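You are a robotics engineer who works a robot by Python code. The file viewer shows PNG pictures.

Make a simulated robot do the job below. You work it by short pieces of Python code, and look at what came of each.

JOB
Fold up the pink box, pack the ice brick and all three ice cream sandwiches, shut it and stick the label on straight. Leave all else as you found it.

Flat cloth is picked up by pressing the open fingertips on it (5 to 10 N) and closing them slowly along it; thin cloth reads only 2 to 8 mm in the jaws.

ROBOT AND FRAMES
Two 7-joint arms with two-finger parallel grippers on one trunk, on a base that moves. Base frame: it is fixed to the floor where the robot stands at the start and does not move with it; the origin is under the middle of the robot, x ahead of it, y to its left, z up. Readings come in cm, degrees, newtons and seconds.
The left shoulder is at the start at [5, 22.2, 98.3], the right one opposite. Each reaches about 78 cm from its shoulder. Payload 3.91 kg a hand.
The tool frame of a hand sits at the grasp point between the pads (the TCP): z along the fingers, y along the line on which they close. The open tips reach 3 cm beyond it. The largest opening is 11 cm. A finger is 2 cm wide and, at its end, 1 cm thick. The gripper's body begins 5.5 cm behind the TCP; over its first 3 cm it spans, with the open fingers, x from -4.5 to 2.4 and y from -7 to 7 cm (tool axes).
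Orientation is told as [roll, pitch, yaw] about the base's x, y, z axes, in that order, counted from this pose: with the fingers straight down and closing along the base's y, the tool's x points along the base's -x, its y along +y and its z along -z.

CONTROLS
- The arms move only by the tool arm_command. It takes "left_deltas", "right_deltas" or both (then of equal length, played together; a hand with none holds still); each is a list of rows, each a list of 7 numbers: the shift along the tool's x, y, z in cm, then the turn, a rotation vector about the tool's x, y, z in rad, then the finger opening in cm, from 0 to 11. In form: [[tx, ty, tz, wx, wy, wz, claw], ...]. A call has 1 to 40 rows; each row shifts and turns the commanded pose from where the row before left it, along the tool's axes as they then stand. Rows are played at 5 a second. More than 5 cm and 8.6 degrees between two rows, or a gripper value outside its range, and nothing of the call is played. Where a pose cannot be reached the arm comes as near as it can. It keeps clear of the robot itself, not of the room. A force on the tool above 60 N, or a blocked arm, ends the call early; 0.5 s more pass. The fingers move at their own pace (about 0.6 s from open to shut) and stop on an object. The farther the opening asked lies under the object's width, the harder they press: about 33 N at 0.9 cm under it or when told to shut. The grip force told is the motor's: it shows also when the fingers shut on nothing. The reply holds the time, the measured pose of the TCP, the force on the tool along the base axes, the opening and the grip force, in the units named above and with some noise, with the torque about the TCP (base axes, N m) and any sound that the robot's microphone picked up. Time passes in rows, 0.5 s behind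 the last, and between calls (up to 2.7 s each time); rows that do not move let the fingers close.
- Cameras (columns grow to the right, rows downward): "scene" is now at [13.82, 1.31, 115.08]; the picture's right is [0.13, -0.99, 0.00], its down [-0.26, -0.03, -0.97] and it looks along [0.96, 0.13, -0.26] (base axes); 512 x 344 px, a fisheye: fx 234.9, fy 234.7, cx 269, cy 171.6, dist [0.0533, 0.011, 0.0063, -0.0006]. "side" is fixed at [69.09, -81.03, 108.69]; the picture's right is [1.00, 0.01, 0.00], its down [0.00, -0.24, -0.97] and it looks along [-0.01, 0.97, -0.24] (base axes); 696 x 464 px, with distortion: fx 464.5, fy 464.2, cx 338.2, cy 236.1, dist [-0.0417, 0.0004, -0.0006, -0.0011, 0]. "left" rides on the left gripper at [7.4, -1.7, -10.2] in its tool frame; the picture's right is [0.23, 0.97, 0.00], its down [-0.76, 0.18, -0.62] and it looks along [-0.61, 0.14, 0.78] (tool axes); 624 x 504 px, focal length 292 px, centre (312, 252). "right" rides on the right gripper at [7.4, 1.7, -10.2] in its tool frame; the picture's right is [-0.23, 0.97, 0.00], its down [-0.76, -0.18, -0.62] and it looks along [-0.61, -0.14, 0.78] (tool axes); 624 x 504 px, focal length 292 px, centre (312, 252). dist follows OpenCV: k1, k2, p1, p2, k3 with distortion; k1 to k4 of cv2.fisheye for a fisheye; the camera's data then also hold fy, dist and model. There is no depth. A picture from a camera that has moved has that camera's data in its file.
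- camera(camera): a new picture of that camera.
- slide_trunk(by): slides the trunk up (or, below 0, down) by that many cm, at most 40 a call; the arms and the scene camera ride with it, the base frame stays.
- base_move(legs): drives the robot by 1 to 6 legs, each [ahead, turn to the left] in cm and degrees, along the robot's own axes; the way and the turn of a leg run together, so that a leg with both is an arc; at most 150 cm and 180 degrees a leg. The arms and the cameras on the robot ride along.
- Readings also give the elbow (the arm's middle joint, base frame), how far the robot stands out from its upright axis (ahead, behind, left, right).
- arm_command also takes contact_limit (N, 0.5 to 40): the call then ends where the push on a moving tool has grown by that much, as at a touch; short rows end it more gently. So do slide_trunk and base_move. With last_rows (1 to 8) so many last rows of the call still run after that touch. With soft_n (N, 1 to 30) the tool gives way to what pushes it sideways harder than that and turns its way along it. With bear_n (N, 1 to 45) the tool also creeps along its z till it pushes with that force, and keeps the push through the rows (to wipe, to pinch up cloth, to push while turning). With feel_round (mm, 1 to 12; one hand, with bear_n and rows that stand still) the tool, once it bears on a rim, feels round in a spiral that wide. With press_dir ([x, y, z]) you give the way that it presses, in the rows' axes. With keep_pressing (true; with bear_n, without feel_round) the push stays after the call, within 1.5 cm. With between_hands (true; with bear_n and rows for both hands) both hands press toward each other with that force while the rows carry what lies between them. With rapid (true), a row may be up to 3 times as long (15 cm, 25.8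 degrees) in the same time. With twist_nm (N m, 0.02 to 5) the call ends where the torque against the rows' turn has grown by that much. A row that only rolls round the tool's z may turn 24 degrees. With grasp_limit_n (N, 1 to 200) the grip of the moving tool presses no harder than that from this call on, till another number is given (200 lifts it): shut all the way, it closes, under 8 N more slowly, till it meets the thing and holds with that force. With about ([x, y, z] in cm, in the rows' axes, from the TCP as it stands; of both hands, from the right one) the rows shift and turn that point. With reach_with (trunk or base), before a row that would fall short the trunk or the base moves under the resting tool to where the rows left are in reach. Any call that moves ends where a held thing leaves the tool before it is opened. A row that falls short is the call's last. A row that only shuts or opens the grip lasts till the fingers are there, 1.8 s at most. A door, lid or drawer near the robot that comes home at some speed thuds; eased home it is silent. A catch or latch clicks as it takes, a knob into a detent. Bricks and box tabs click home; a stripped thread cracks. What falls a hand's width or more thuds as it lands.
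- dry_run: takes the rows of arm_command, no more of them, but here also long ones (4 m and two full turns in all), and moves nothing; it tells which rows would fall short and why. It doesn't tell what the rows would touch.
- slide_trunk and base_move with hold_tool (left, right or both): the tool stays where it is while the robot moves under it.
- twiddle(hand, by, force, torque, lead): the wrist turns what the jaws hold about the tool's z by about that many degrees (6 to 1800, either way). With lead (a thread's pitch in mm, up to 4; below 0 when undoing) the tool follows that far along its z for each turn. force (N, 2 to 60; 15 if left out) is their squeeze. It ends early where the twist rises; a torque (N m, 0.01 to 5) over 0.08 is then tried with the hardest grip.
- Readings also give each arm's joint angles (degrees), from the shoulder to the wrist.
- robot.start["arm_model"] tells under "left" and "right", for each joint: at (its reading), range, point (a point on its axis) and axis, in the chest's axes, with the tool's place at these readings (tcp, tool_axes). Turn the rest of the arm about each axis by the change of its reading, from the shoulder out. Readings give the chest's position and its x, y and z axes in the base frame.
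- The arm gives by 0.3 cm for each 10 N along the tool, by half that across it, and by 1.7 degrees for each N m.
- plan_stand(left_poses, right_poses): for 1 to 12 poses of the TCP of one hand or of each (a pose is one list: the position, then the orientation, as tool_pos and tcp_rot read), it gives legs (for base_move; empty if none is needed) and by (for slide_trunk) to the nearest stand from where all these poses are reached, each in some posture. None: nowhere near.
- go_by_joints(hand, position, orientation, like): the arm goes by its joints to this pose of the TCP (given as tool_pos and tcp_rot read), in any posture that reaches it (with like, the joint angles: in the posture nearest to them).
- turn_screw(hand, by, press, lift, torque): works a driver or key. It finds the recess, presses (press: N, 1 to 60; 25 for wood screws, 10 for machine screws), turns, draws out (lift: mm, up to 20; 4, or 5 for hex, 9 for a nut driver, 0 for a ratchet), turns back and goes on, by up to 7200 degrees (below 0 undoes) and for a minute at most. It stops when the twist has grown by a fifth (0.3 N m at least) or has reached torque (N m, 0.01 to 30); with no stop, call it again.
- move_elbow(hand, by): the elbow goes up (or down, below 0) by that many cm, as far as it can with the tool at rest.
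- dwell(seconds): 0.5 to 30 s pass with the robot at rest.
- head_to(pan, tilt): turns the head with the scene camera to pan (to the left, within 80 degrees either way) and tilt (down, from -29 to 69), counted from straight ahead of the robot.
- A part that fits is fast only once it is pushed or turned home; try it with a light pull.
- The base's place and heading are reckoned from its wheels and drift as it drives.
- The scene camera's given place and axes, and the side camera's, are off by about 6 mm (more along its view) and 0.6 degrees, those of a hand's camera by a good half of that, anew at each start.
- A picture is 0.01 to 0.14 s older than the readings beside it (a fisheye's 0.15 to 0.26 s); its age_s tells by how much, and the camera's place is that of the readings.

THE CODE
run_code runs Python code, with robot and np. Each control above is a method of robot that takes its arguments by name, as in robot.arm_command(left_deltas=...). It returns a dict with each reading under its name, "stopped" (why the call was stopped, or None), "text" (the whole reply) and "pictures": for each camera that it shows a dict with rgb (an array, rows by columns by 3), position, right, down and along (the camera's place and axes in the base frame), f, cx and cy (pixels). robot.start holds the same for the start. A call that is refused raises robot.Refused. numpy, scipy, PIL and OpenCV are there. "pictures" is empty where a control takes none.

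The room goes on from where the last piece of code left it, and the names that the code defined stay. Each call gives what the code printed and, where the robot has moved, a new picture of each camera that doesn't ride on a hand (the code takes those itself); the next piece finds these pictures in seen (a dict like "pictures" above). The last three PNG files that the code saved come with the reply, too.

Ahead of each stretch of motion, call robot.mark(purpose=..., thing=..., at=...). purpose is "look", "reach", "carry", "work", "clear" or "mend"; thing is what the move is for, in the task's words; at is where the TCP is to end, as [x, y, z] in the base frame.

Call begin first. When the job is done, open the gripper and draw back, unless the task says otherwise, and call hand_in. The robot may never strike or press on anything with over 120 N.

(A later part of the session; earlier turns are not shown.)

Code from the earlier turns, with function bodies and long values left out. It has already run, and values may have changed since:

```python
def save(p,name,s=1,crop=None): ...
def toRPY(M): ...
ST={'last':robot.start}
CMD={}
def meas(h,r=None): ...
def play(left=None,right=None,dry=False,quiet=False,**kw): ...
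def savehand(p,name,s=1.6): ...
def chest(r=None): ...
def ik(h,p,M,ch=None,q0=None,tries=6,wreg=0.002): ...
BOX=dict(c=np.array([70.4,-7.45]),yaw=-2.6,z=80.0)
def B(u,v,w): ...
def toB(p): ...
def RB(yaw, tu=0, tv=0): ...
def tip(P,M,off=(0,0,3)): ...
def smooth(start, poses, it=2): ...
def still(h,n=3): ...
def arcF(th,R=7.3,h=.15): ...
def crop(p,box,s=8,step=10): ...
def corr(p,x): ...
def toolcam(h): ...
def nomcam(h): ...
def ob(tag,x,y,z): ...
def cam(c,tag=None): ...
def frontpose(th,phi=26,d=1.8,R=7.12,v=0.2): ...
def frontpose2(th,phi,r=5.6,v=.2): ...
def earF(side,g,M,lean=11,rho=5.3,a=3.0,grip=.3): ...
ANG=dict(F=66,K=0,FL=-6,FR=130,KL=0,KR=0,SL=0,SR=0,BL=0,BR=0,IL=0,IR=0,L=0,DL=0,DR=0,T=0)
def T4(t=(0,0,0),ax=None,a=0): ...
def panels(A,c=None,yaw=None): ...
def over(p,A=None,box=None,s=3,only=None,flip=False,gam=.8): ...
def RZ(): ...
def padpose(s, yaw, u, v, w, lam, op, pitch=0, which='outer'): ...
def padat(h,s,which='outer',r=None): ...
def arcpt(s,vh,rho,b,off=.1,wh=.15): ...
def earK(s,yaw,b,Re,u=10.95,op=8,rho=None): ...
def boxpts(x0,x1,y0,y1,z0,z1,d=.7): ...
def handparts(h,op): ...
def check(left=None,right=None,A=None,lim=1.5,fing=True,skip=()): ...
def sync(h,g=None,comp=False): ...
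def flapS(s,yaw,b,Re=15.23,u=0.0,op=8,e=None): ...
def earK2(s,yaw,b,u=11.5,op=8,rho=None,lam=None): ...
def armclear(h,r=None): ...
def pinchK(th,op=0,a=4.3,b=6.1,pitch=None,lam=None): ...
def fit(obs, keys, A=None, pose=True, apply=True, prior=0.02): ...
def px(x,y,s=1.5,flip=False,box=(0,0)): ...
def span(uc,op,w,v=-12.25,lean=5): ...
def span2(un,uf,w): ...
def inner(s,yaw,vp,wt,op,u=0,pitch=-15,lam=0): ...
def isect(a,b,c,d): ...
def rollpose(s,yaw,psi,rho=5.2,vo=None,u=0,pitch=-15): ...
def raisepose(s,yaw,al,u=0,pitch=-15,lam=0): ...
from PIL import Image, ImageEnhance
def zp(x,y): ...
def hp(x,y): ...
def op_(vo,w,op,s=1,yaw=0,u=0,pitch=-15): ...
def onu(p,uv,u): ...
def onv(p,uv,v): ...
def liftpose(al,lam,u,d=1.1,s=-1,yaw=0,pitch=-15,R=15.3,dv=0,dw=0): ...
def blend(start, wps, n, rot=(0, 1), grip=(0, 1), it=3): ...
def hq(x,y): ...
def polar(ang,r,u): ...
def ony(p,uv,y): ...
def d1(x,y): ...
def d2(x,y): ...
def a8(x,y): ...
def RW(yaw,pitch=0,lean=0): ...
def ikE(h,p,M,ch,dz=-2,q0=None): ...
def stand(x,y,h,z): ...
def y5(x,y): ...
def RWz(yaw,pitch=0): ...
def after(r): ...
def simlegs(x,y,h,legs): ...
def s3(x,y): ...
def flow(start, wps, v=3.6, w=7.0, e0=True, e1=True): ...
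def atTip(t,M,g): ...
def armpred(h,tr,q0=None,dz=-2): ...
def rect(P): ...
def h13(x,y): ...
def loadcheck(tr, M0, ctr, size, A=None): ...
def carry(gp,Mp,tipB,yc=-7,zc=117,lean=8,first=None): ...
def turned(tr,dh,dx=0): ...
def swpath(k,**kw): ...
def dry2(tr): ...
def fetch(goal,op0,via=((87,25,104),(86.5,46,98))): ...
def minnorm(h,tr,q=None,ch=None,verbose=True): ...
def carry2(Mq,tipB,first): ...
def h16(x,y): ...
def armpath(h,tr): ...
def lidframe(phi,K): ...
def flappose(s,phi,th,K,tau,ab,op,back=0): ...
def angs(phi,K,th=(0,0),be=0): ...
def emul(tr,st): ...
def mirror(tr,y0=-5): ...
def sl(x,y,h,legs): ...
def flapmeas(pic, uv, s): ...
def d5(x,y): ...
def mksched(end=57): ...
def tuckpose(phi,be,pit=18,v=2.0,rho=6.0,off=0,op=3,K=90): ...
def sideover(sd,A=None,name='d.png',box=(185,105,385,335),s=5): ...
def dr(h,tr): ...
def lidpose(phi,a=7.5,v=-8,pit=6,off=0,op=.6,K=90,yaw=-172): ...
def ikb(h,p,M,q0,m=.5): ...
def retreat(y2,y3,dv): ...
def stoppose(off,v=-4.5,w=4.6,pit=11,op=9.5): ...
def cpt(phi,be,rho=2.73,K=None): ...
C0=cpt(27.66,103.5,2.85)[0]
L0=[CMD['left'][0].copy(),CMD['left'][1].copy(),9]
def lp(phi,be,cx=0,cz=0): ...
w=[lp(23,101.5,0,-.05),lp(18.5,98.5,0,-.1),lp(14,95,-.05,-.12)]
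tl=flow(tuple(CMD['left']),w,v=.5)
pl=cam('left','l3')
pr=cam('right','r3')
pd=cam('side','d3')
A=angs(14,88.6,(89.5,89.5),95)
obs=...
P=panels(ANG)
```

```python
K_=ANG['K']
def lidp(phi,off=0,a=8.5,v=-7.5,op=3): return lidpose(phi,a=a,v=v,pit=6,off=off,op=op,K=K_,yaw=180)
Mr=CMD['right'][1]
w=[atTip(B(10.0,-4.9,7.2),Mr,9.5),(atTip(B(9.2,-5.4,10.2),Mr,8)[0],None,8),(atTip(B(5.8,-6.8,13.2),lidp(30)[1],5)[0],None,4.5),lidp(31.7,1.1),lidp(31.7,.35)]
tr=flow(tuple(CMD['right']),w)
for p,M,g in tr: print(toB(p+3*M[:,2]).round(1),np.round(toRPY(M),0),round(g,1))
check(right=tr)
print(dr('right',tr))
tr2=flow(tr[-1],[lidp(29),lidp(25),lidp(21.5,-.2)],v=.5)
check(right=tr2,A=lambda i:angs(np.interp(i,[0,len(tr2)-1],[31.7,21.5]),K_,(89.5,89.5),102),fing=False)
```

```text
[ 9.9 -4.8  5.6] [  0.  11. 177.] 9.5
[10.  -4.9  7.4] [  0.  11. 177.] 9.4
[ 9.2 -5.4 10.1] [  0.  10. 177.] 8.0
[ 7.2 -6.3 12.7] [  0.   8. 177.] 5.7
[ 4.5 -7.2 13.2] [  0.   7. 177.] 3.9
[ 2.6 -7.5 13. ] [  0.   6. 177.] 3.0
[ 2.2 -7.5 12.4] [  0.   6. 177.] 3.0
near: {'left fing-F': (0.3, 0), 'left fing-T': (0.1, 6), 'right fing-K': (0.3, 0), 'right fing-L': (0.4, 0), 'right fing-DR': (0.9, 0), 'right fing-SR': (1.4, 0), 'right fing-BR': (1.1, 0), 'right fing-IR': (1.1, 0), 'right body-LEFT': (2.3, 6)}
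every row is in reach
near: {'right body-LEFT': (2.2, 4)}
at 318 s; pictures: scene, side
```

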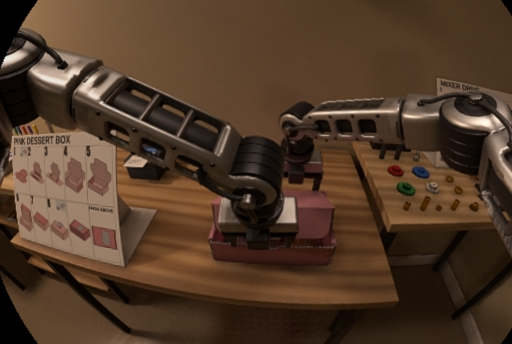

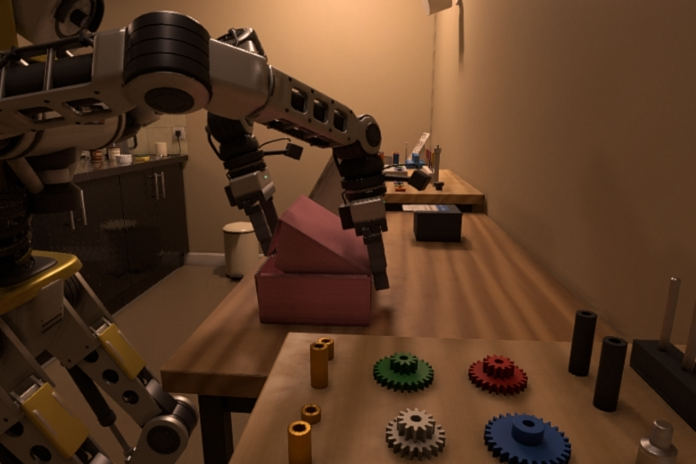

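```python
def lidp(phi,off=0,a=8.5,v=-8.3,op=2): return lidpose(phi,a=a,v=v,pit=6,off=off,op=op,K=K_,yaw=180)
w=[atTip(B(10.0,-4.9,7.2),Mr,9.5),(atTip(B(9.2,-5.6,10.2),Mr,8)[0],None,7.5),(atTip(B(5.8,-7.5,13.2),lidp(30)[1],5)[0],None,3.5),lidp(31.7,1.1),lidp(31.7,.35)]
tr=flow(tuple(CMD['right']),w)
check(right=tr,fing=False)
robot.mark(purpose='reach',thing='pink box (lid)',at=[float(x) for x in tr[-1][0]])
r=play(right=tr)
tr2=flow(tuple(CMD['right']),[lidp(29),lidp(25,-.1),lidp(21.5,-.25)],v=.5)
C=np.array([-.3,0,0])
tl2=flow(tuple(CMD['left']),[(CMD['left'][0]+RZ()@C,CMD['left'][1],9)],v=.3/len(tr2)*1.4)
print(len(tr2),len(tl2))
if not r['stopped']:
    robot.mark(purpose='work',thing='pink box (shut the lid)',at=[float(x) for x in tr2[-1][0]])
    r=play(right=tr2,left=tl2,contact_limit=16)
pl=cam('left','l4');pr=cam('right','r4');pd=cam('side','d4')
A=angs(21.5,88.6,(89.5,89.5),100)
save(over(pl,A,s=1.6,only=['F','L'],flip=True),'l.png',1)
save(np.array(Image.fromarray(pd['rgb']).crop((205,155,405,335)).resize((1000,900),Image.BICUBIC)),'d.png',1)
```

```text
near: {}
t=319.9 stop=None
 L pos [56.32, -2.84, 90.42] rot [-0.3, 17.5, 179.7] F [-5.5, 2.2, -3.9] w 9.00 gf 0.0
 R pos [67.61, -13.56, 95.99] rot [0.0, 7.1, 177.2] F [8.4, -1.1, 8.9] w 2.02 gf 0.6
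  >right joints allow a turn about the tool's z of: [120.0, -230.0]
  >stops so far: 2, the hardest at 72 N
7 8
t=321.6 stop=stopped in row 6 (right hand): the force on the tool changed by as much as was asked; the commanded pose now lies on the row's line, as far along as the tool got
 L pos [55.83, -2.73, 90.1] rot [-1.2, 17.1, 178.4] F [-2.7, 1.8, -1.2] w 9.01 gf 0.1
 R pos [67.29, -13.66, 95.53] rot [0.2, 8.6, 176.8] F [2.5, -0.8, 2.8] w 2.02 gf 0.1
  >left joints allow a turn about the tool's z of: [270.0, -70.0]
  >right joints allow a turn about the tool's z of: [120.0, -230.0]
  >stops so far: 2, the hardest at 72 N
  >stopped in row 6 (right hand): the force on the tool changed by as much as was asked; the commanded pose now lies on the row's line, as far along as the tool got
at 322 s; pictures: scene, side, l.png, d.png
```

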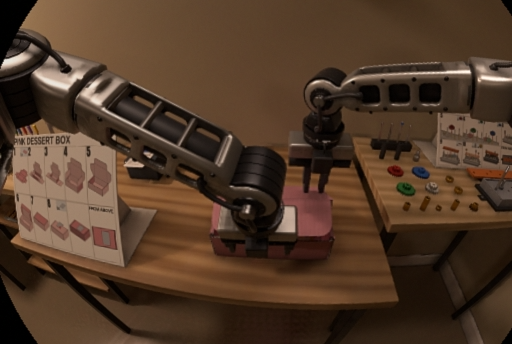

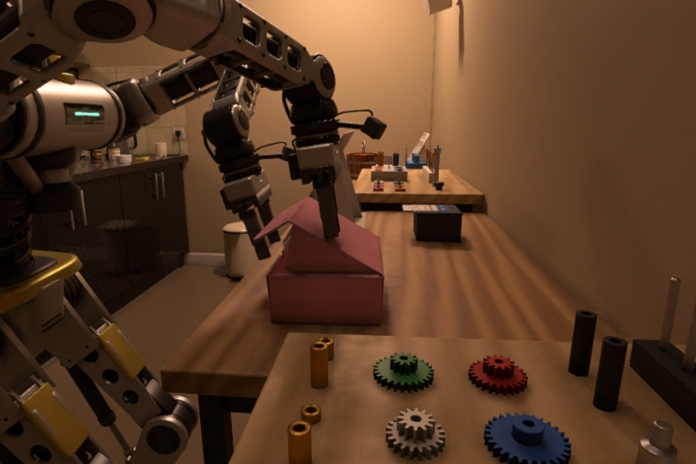

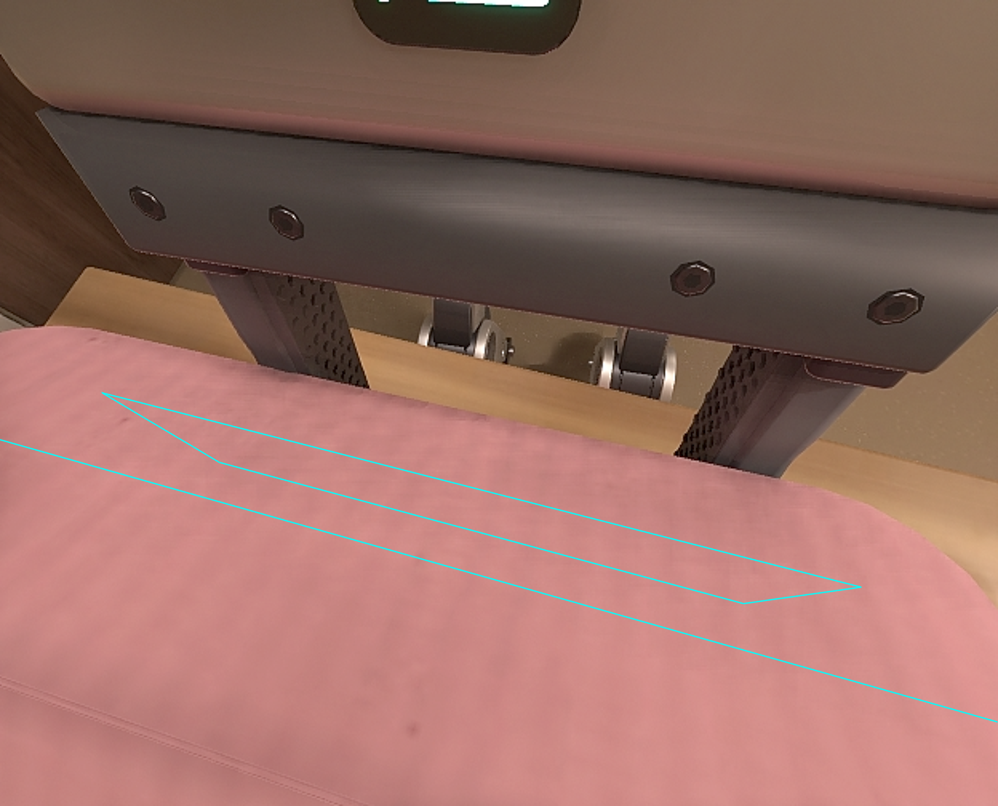

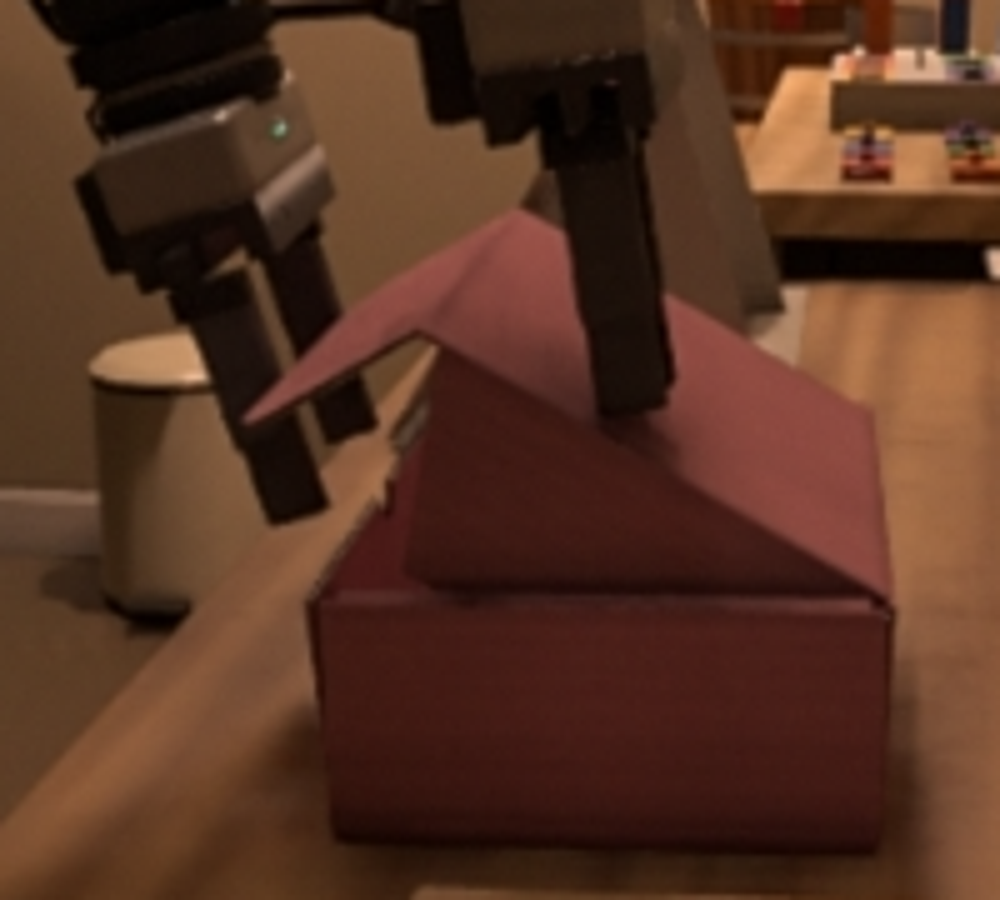

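```python
savehand(pr,'r.png')
save(np.array(Image.fromarray(seen['scene']['rgb']).crop((190,160,350,280)).resize((1120,840),Image.BICUBIC)),'s.png',1)
print(ST['last']['text'])
print(CMD)
```

```text
t: 321.6
left_tool_pos: [55.83, -2.73, 90.1]
left_tcp_rot: [-1.2, 17.1, 178.4]
left_force: [-2.7, 1.8, -1.2]
left_moment: [0.06, -0.06, -0.15]
left_gripper_width: 9.01
left_grasp_force: 0.1
left_joint angles: [116.9, 10.6, -120.3, 113.3, -92.1, 60.7, 98.4]
left_elbow: [48.31, 21.89, 122.62]
right_tool_pos: [67.29, -13.66, 95.53]
right_tcp_rot: [0.2, 8.6, 176.8]
right_force: [2.5, -0.8, 2.8]
right_moment: [-0.05, -0.03, -0.02]
right_gripper_width: 2.02
right_grasp_force: 0.1
right_joint angles: [114.2, 22.5, -116.8, 88.4, -74.5, 71.1, 63.6]
right_elbow: [48.19, -35.99, 121.15]
left joints allow a turn about the tool's z of: [270.0, -70.0]
right joints allow a turn about the tool's z of: [120.0, -230.0]
trunk travel left (down, up): [-34.6, 13.6]
robot x, y, heading: [16.8, -4.6, 0.6]
stands out: [58.7, 29.3, 32.6, 39.1]
chest position: [16.61, -4.58, 110.45]
chest axes: [[0.9999, 0.012, 0.0002], [-0.012, 0.9999, -0.0001], [-0.0002, 0.0001, 1.0]]
head pan, tilt: [-0.1, 35.0]
stops so far: 2, the hardest at 72 N
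stopped in row 6 (right hand): the force on the tool changed by as much as was asked; the commanded pose now lies on the row's line, as far along as the tool got
{'left': [array([55.83, -2.73, 90.1 ]), array([[ 0.96, -0.02,  0.29],
       [-0.03, -1.  ,  0.01],
       [ 0.29, -0.02, -0.96]]), 9.0], 'right': [array([ 67.29, -13.66,  95.53]), array([[ 0.99, -0.06,  0.15],
       [-0.06, -1.  , -0.01],
       [ 0.15,  0.  , -0.99]]), 2.0]}
at 322 s; pictures: r.png, s.png
```

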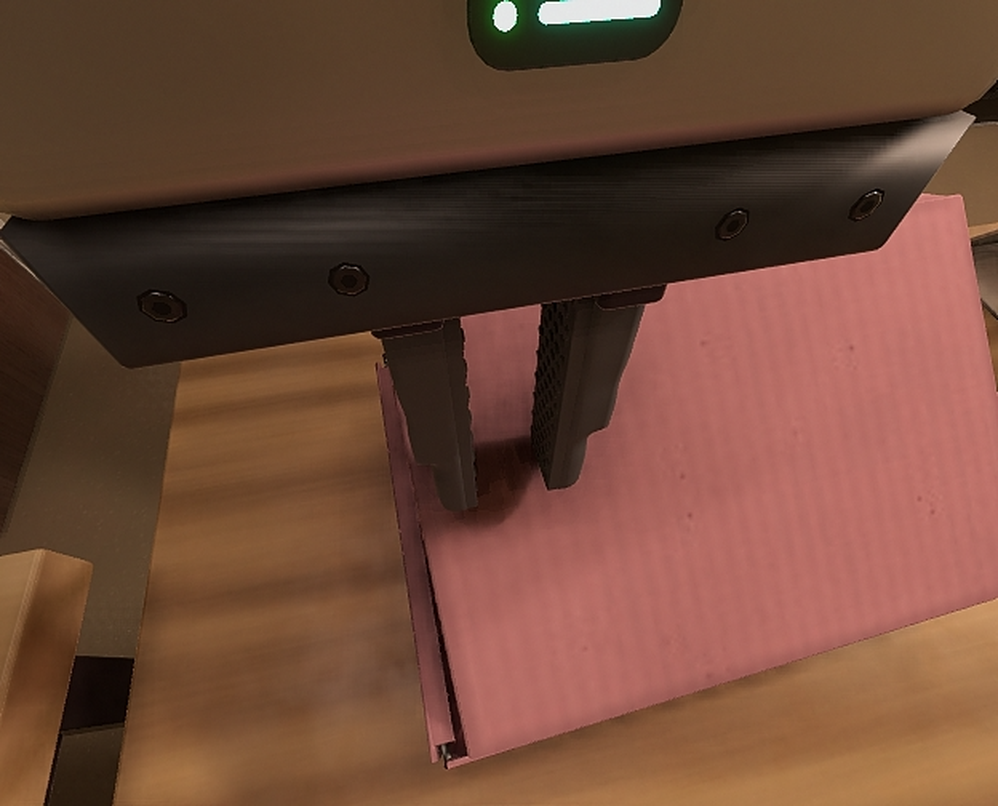

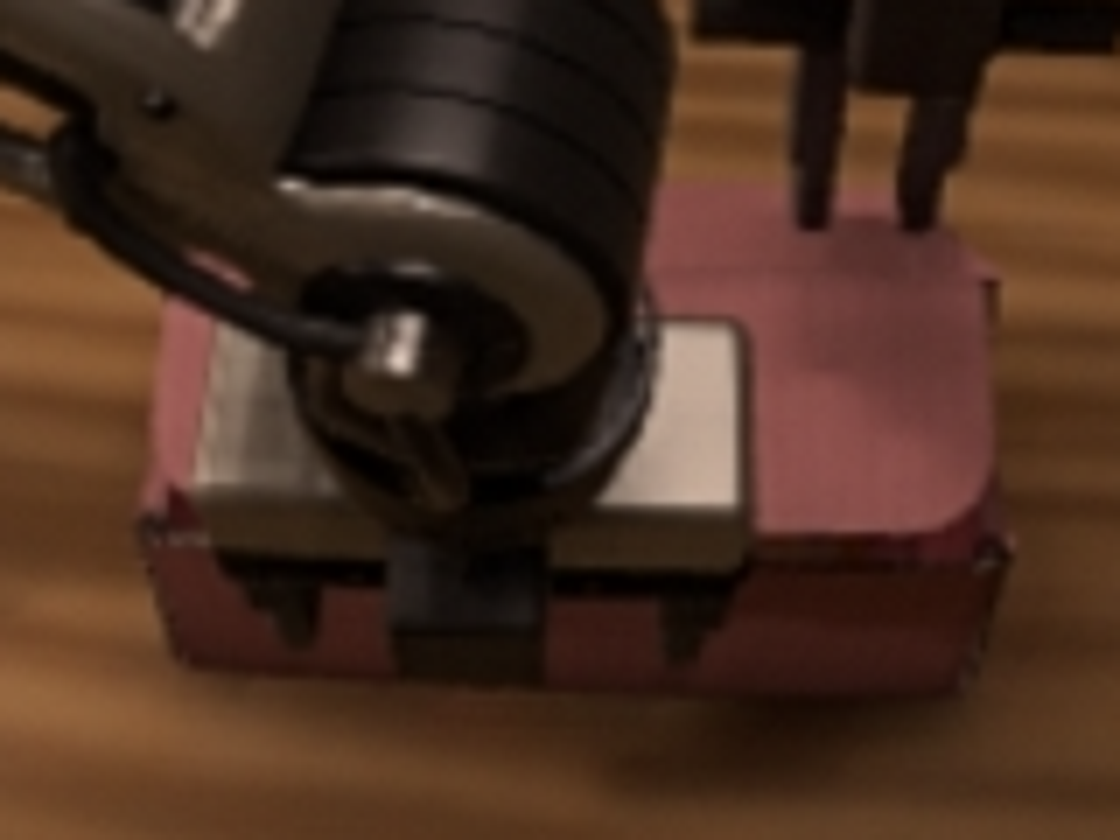

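```python
ANG.update(angs(30,88.6,(89.5,89.5),60))
obs=[(pl,h16(3,685),'L',1,2),(pl,h16(345,802),'L',1,2),(pl,h16(230,361),'T',3,4),(pl,h16(500,418),'T',3,4),(pl,h16(750,472),'T',3,4),
(pr,h16(468,760),'L',0),(pr,h16(962,196),'L',2),(pr,h16(990,602),'L',0,3),(pr,h16(421,530),'L',0,1),(pr,h16(996,392),'L',2,3)]
fit(obs,['L','T'])
print(BOX,180-ANG['K']-ANG['L'],ANG['T'])
P=panels(ANG);print('tip',toB(P['T'][3]).round(2),'crease',toB(P['T'][0]).round(2),'F',toB(P['F'][1]))
for h in('left','right'):
    p,M=meas(h);o=CMD[h][2]/2+.5
    print(h,[toB(p+M@[x,y,3]).round(2) for x in(1,-1) for y in(o,-o)])
save(over(pl,s=1.6,only=['L','T'],flip=True),'l.png',1)
save(over(pr,s=1.6,only=['L','K'],flip=True),'r.png',1)
```

```text
fit [67.49 -5.23 -2.36 61.76 61.14] res [ 0.5 -1.1  1.6 -0.  -0.9 -0.2  0.   2.9  0.5  0.1 -0.5 -0.1]
{'c': array([67.49, -5.23]), 'yaw': -2.3565737308295684, 'z': 80.0} 29.64374596888537 61.14214209545358
tip [-11.26  -8.8   11.51] crease [ -5.38 -10.8   15.11] F [-8.66 12.08  7.27]
left [array([-9.82, -2.89,  7.43]), array([-10.01,   7.1 ,   7.63]), array([-11.73,  -2.92,   6.84]), array([-11.92,   7.08,   7.04])]
right [array([ 1.56, -9.96, 12.72]), array([ 1.61, -6.96, 12.71]), array([-0.41, -9.93, 12.42]), array([-0.37, -6.93, 12.41])]
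at 322 s; pictures: l.png, r.png
```

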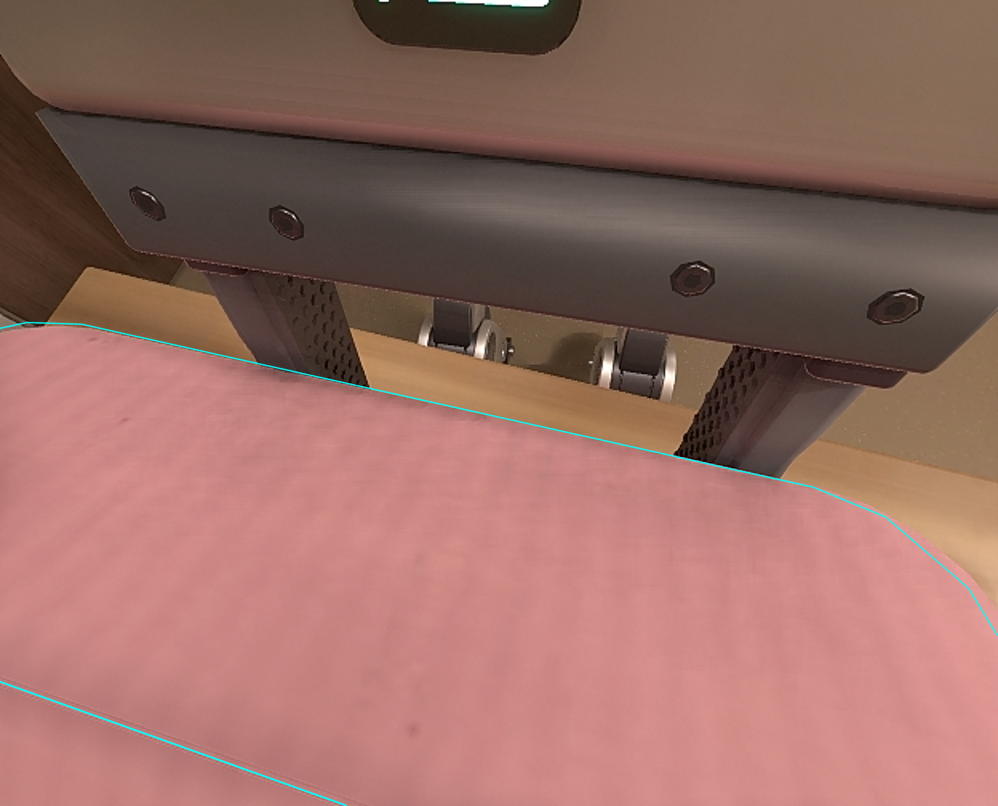

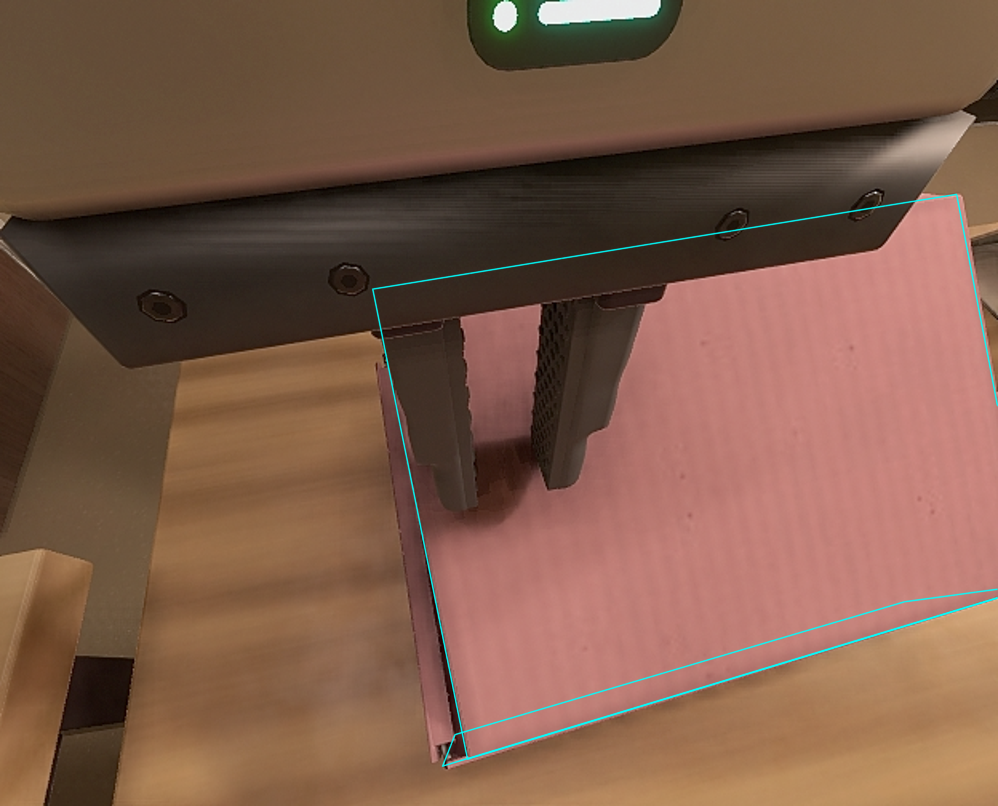

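```python
def edgepose(u,w,v=1.2,pit=18,op=9,dyaw=1.0):
    # left hand: far edge of the fingertips at (u,w) in the box frame
    Mb_=RW(180+dyaw,pit);C=np.array([u,v-op/2-.5,w])
    cs=[Mb_@[1,y*(op/2+.5),3] for y in(1,-1)];c=min(cs,key=lambda q:q[1])
    return (B(*(C-c)),RZ()@Mb_,op)
def tk(phi,be,rho=5.6,off=0,**k):
    H,ea,en=lidframe(phi,ANG['K']);b=np.radians(be)
    et=np.cos(b)*ea+np.sin(b)*en;nt=-(np.cos(b)*en-np.sin(b)*ea)
    C=H+15.6*ea+rho*et+(.125+off)*nt
    return edgepose(C[0],C[2],**k)
def lidp(phi,off=0,a=6,v=-6,op=2): return lidpose(phi,a=a,v=v,pit=7,off=off,op=op,K=ANG['K'],yaw=180)
w=[edgepose(-11.4,8.1,v=1.9),edgepose(-12.9,11.6,v=1.7),edgepose(-12.9,13.7,v=1.4),edgepose(-11.3,13.9)]
tl=flow(tuple(CMD['left']),w,v=2.2)
for p,M,g in tl: print(toB(p+M@[1,5,3]).round(1),toB(p+M@[1,-5,3]).round(1),np.round(toRPY(M),0),round(g,1))
tr=flow(tuple(CMD['right']),[lidp(29,-.1,a=8,v=-7.3),lidp(27.5,-.25)],v=1.3)
for p,M,g in tr: print('R',toB(p+M@[-1,0,3]).round(1),np.round(toRPY(M),0),round(g,1))
check(left=tl,right=tr,A=angs(28,88.6,(89.5,89.5),50))
print(dr('left',tl),dr('right',tr))
tl2=flow(tl[-1],[tk(27.5,b) for b in(55,70,85,102)],v=1.2)
check(left=tl2,right=[tr[-1]],A=lambda i:angs(27.5,88.6,(89.5,89.5),np.interp(i,[0,len(tl2)-1],[50,102])),fing=False)
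```

```text
[-10.3  -3.    7.6] [-10.5   7.    7.7] [ -1.  17. 178.] 9.0
[-11.4  -3.1   8.1] [-11.6   6.9   8.1] [  0.  18. 179.] 9.0
[-12.4  -3.2   9.7] [-12.6   6.8   9.7] [  0.  18. 179.] 9.0
[-12.9  -3.3  11.7] [-13.1   6.7  11.7] [  0.  18. 179.] 9.0
[-12.9  -3.6  13.6] [-13.1   6.4  13.6] [  0.  18. 179.] 9.0
[-11.8  -3.8  13.9] [-12.    6.2  13.9] [  0.  18. 179.] 9.0
[-11.3  -3.8  13.9] [-11.5   6.2  13.9] [  0.  18. 179.] 9.0
R [-0.2 -8.3 12.3] [  0.   8. 177.] 2.0
R [ 0.2 -8.  12. ] [  0.   8. 177.] 2.0
R [ 0.8 -7.6 11.6] [  0.   7. 177.] 2.0
R [ 1.6 -7.  11. ] [  0.   7. 178.] 2.0
R [ 2.2 -6.5 10.5] [  0.   7. 178.] 2.0
R [ 2.6 -6.1 10.2] [  0.   7. 178.] 2.0
R [ 2.8 -6.  10.1] [  0.   7. 178.] 2.0
near: {'left fing-T': (0.2, 0), 'right fing-L': (0.2, 3), 'right fing-DR': (1.0, 0)}
every row is in reach every row is in reach
near: {'right body-LEFT': (1.6, 7)}
at 322 s; pictures: scene, side
```

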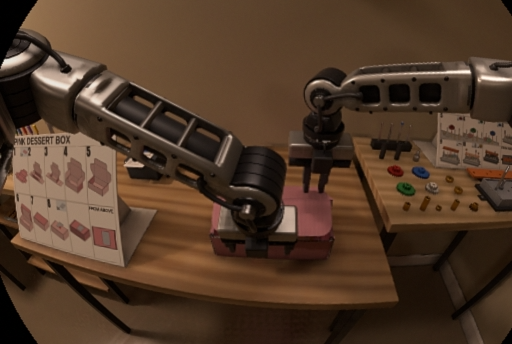

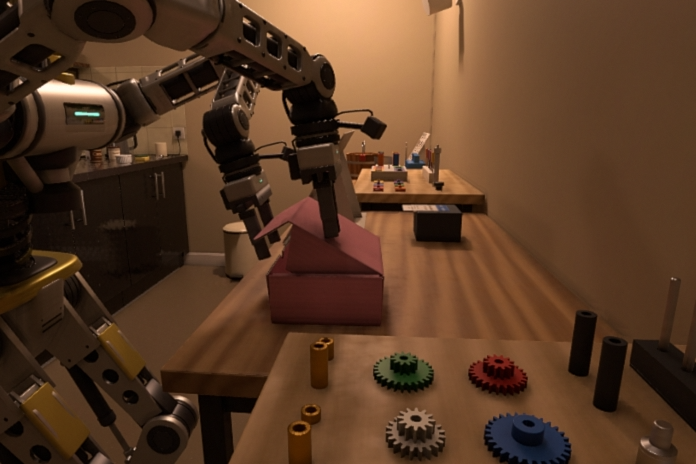

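```python
def edgepose(u,w,v=1.6,pit=22,op=9,dyaw=1.0):
    Mb_=RW(180+dyaw,pit);C=np.array([u,v-op/2-.5,w])
    cs=[Mb_@[1,y*(op/2+.5),3] for y in(1,-1)];c=min(cs,key=lambda q:q[1])
    return (B(*(C-c)),RZ()@Mb_,op)
def lidp(phi,off=0,a=6,v=-6.6,op=2): return lidpose(phi,a=a,v=v,pit=7,off=off,op=op,K=ANG['K'],yaw=180)
w=[edgepose(-11.4,8.1,v=1.9,pit=19),edgepose(-12.9,11.6,v=1.8,pit=21),edgepose(-12.9,13.7),edgepose(-11.3,13.9)]
tl=flow(tuple(CMD['left']),w,v=2.2)
tr=flow(tuple(CMD['right']),[lidp(29.2,-.1,a=8,v=-7.5),lidp(27.5,-.25)],v=1.3)
tl2=flow(tl[-1],[tk(27.5,b) for b in(55,70,85,102)],v=1.2)
check(left=tl2,right=[tr[-1]],A=lambda i:angs(27.5,88.6,(89.5,89.5),np.interp(i,[0,len(tl2)-1],[50,102])),fing=False)
ok=dr('left',tl+tl2);print(ok)
if 'every row' in ok:
    robot.mark(purpose='mend',thing='pink box (tuck flap of the lid)',at=[float(x) for x in tl[-1][0]])
    r=play(left=tl,right=tr)
    pl=cam('left','l5');pr=cam('right','r5');pd=cam('side','d5')
    A=angs(27.5,88.6,(89.5,89.5),50)
    save(over(pl,A,s=1.6,only=['T','L'],flip=True),'l.png',1)
    save(over(pr,A,s=1.6,only=['L','K'],flip=True),'r.png',1)
    save(np.array(Image.fromarray(pd['rgb']).crop((205,155,405,335)).resize((1000,900),Image.BICUBIC)),'d.png',1)
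```

```text
near: {'right body-LEFT': (2.7, 7)}
every row is in reach
t=323.4 stop=None
 L pos [54.04, -3.06, 96.42] rot [0.3, 22.0, 179.2] F [0.8, 0.9, -0.6] w 9.04 gf 0.1
 R pos [70.63, -11.69, 93.21] rot [-0.1, 6.5, 177.9] F [-1.0, -1.0, 3.4] w 2.02 gf 0.1
  >left joints allow a turn about the tool's z of: [270.0, -70.0]
  >right joints allow a turn about the tool's z of: [130.0, -230.0]
  >stops so far: 2, the hardest at 72 N
at 323 s; pictures: scene, side, l.png, r.png, d.png
```

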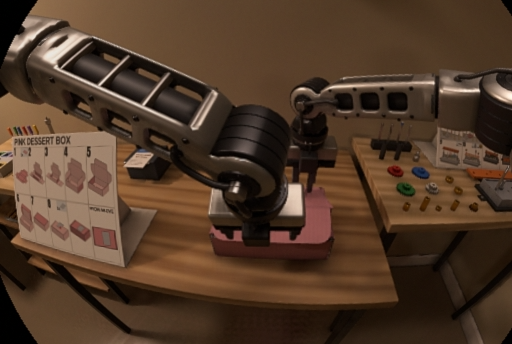

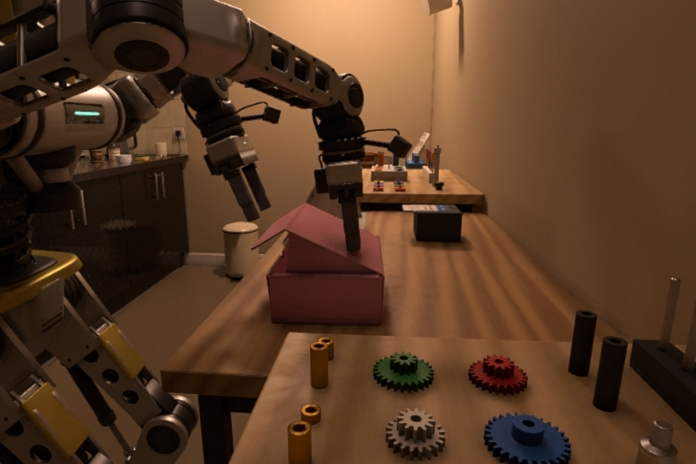

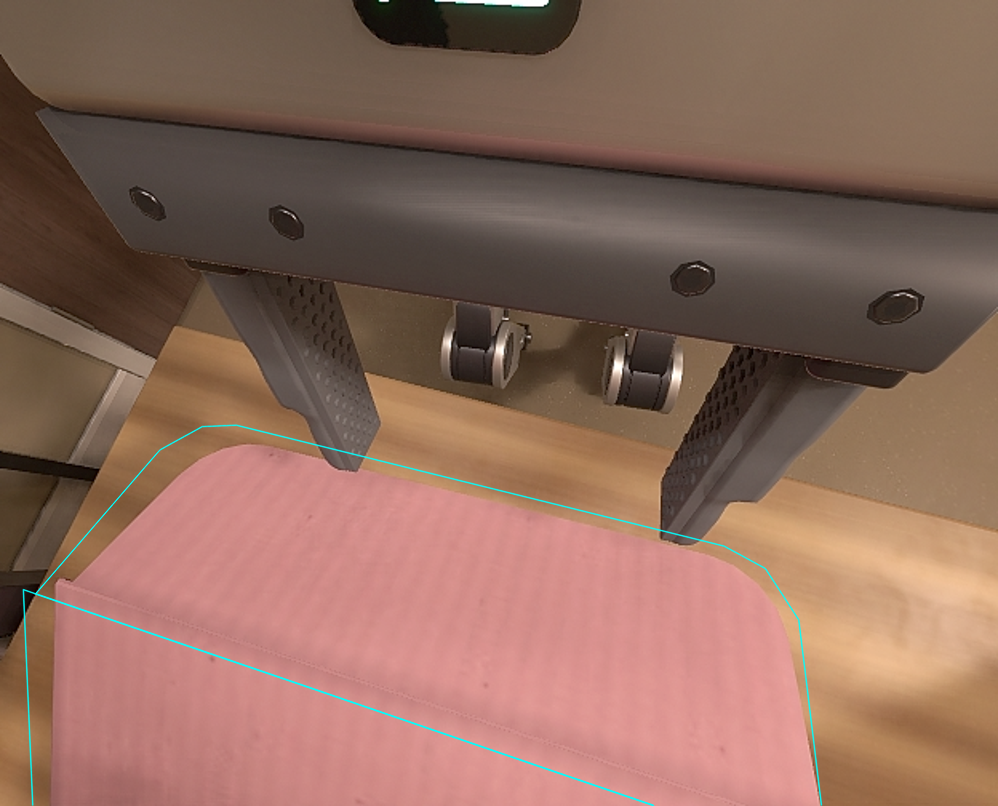

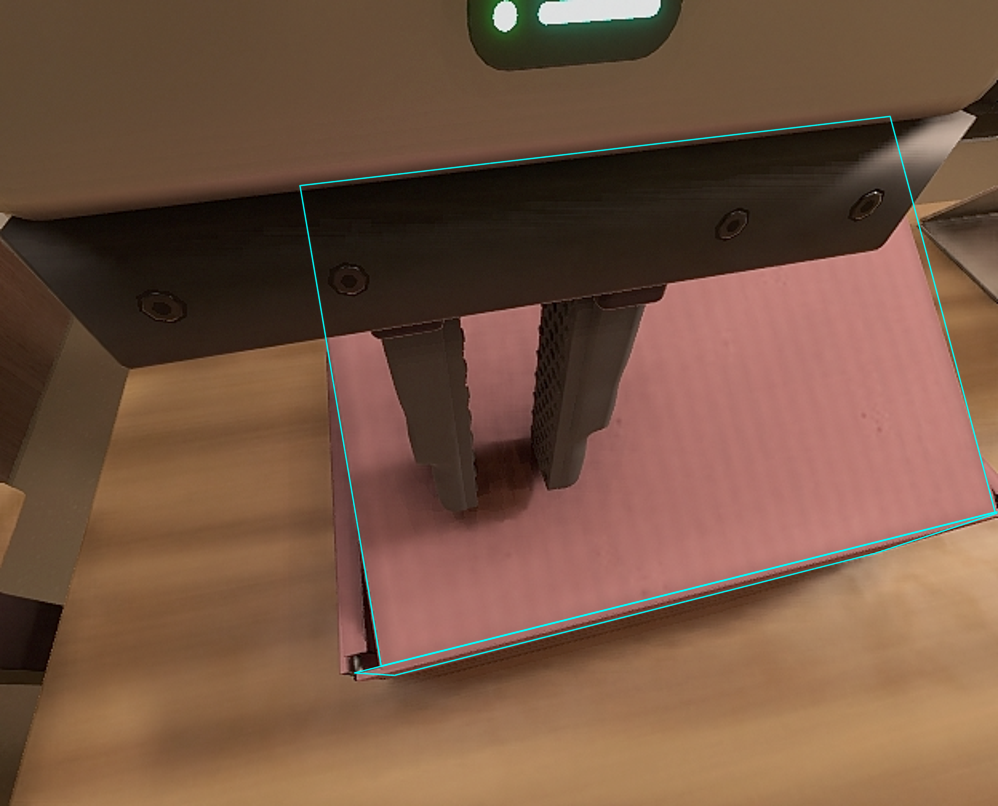

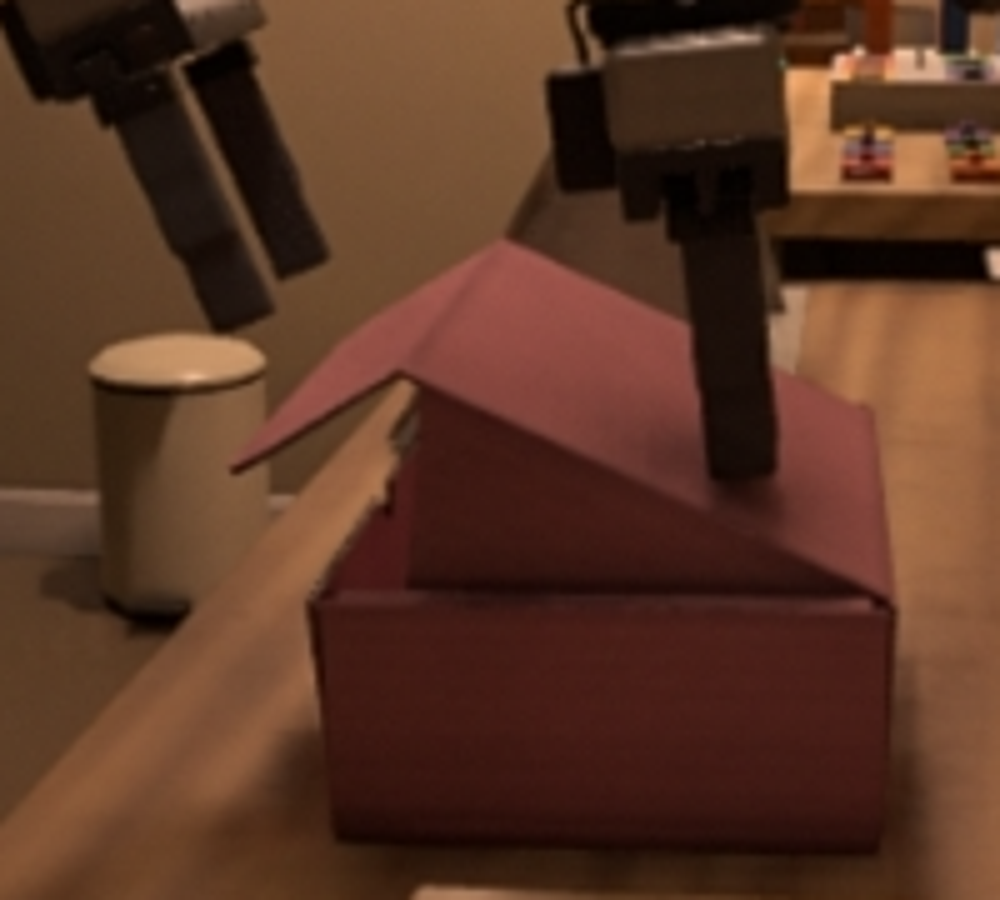

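```python
ANG.update(angs(25,88.6,(89.5,89.5),55))
obs=[(pl,h16(57,580),'L',1),(pl,h16(400,695),'L',1,2),(pl,h16(690,797),'L',1,2),(pl,h16(300,453),'T',3,4),(pl,h16(500,502),'T',3,4),(pl,h16(650,539),'T',3,4),(pl,h16(52,790),'L',0,1),
(pr,h16(380,669),'L',0),(pr,h16(700,592),'L',0,3),(pr,h16(950,530),'L',0,3),(pr,h16(362,560),'L',0,1),(pr,h16(912,235),'L',2,3),(pr,h16(975,440),'L',2,3)]
fit(obs,['L','T'])
print(BOX,180-ANG['K']-ANG['L'],ANG['T'])
P=panels(ANG);print('tip',toB(P['T'][3]).round(2),'crease',toB(P['T'][0]).round(2),'F',toB(P['F'][1]))
for h in('left','right'):
    p,M=meas(h);o=CMD[h][2]/2+.5
    print(h,[toB(p+M@[x,y,3]).round(2) for x in(1,-1) for y in(o,-o)])
save(over(pl,s=1.6,only=['L','T'],flip=True),'l.png',1)
save(over(pr,s=1.6,only=['L','K'],flip=True),'r.png',1)
for ph in(25,26,27):
    for b in(88,92,96,102): print(ph,b,cpt(ph,b,5.6)[0].round(2),cpt(ph,b,5.6)[1].round(2))
```

```text
fit [67.63 -5.22 -2.78 66.99 55.52] res [ 0.3  1.  -0.6  0.3  1.6 -0.  -1.1  1.5 -0.5 -0.2  0.1 -0.5 -1.2 -1.1 -0.2]
{'c': array([67.63, -5.22]), 'yaw': -2.7792629119409153, 'z': 80.0} 24.407813795889652 55.5219427247772
tip [-11.94  -8.8   10.28] crease [ -6.03 -10.8   13.84] F [-8.66 12.08  7.27]
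left [array([-11.47,  -3.44,  14.04]), array([-11.79,   6.55,  13.99]), array([-13.32,  -3.5 ,  13.29]), array([-13.64,   6.49,  13.24])]
right [array([ 4.66, -7.79, 10.34]), array([ 4.63, -4.79, 10.35]), array([ 2.67, -7.82, 10.11]), array([ 2.64, -4.82, 10.12])]
25 88 [-8.61  0.    9.06] [-9.09  0.    7.84]
25 92 [-8.26  0.    8.88] [-8.66  0.    7.64]
25 96 [-7.9   0.    8.74] [-8.21  0.    7.47]
25 102 [-7.34  0.    8.56] [-7.51  0.    7.27]
26 88 [-8.58  0.    9.35] [-9.08  0.    8.14]
26 92 [-8.24  0.    9.17] [-8.65  0.    7.93]
26 96 [-7.88  0.    9.02] [-8.2   0.    7.75]
26 102 [-7.32  0.    8.83] [-7.51  0.    7.54]
27 88 [-8.55  0.    9.64] [-9.07  0.    8.45]
27 92 [-8.2   0.    9.46] [-8.64  0.    8.23]
27 96 [-7.85  0.    9.3 ] [-8.2   0.    8.04]
27 102 [-7.29  0.    9.1 ] [-7.51  0.    7.82]
at 323 s; pictures: l.png, r.png
```

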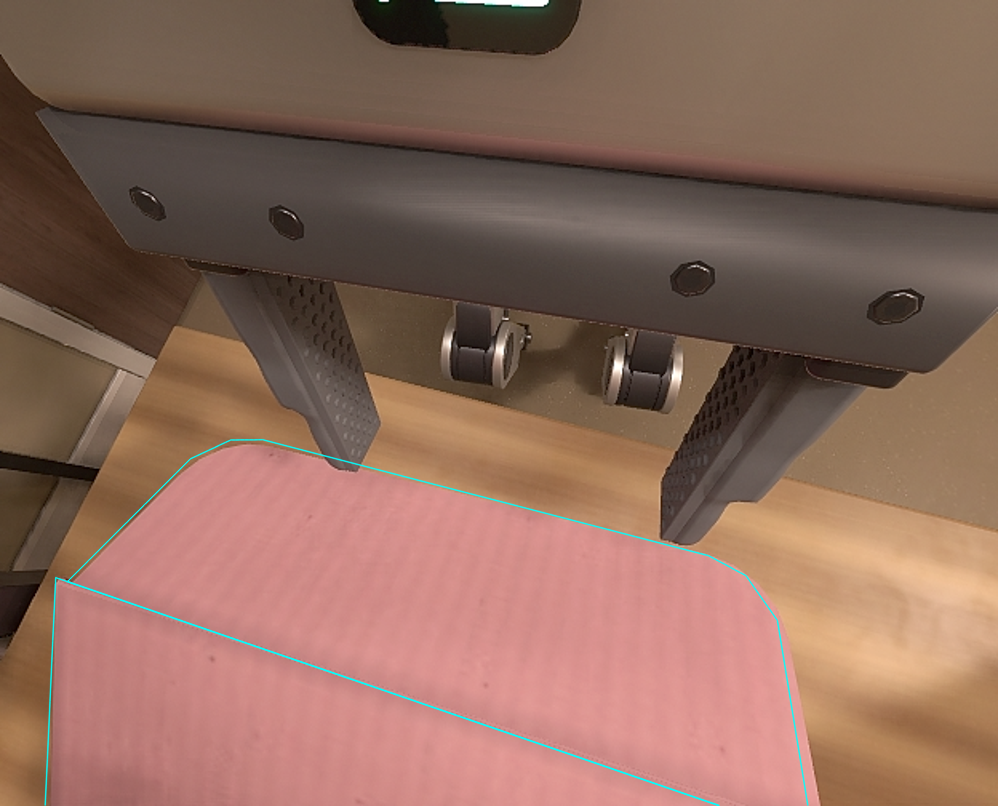

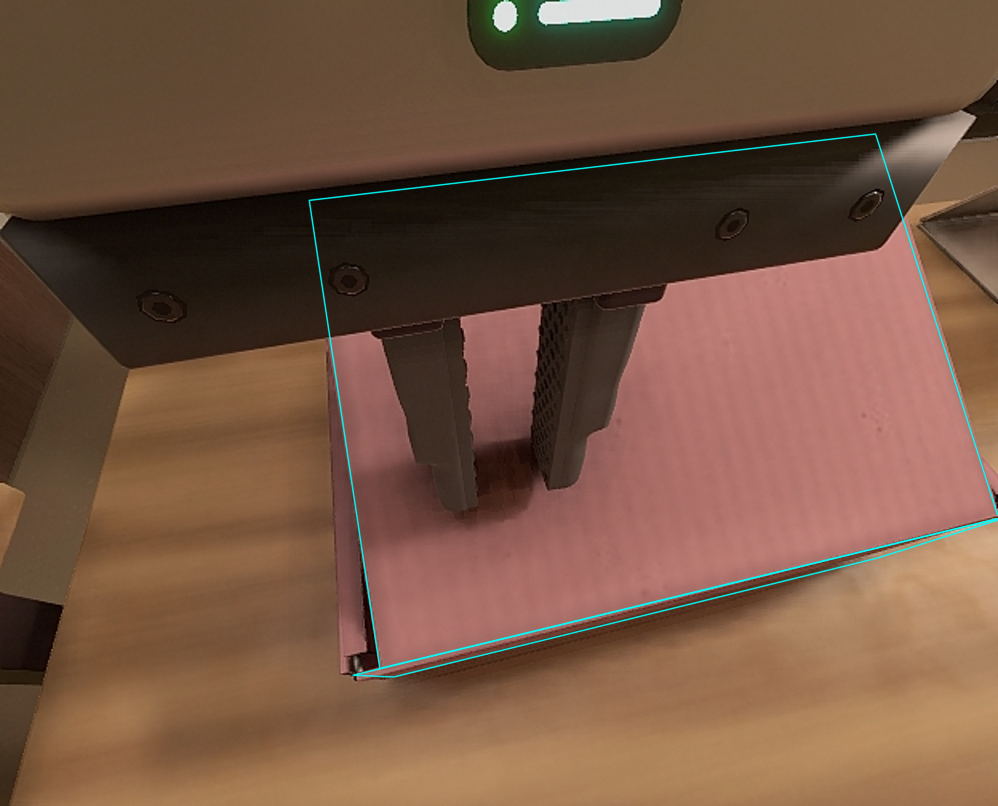

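```python
tr=flow(tuple(CMD['right']),[lidp(30,0)],v=.2)
tl=flow(tuple(CMD['left']),[tk(29,57,5.5,.2),tk(29,68,5.5)],v=.7)
print(len(tr),len(tl))
for p,M,g in tl: print(toB(p+M@[1,5,3]).round(2))
robot.mark(purpose='work',thing='pink box (tuck flap of the lid)',at=[float(x) for x in tl[-1][0]])
r=play(left=tl,right=tr)
pl=cam('left','l6');pr=cam('right','r6');pd=cam('side','d6')
A=angs(29,88.6,(89.5,89.5),68)
save(over(pl,A,s=1.6,only=['T','L'],flip=True),'l.png',1)
save(over(pr,A,s=1.6,only=['L','K'],flip=True),'r.png',1)
save(np.array(Image.fromarray(pd['rgb']).crop((205,155,405,335)).resize((1000,900),Image.BICUBIC)),'d.png',1)
```

```text
6 7
[-11.32  -3.48  13.78]
[-11.09  -3.45  13.51]
[-10.75  -3.42  13.07]
[-10.38  -3.4   12.53]
[-10.08  -3.39  12.05]
[-9.9  -3.4  11.73]
[-9.82 -3.4  11.6 ]
t=325.2 stop=None
 L pos [55.66, -3.06, 94.24] rot [0.5, 22.2, 178.7] F [-0.3, -0.8, 1.2] w 9.04 gf 0.1
 R pos [70.96, -11.91, 93.44] rot [-0.1, 6.5, 177.3] F [0.4, 0.0, 0.7] w 2.01 gf 0.1
  >left joints allow a turn about the tool's z of: [270.0, -70.0]
  >right joints allow a turn about the tool's z of: [130.0, -230.0]
  >stops so far: 2, the hardest at 72 N
at 325 s; pictures: scene, side, l.png, r.png, d.png
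```

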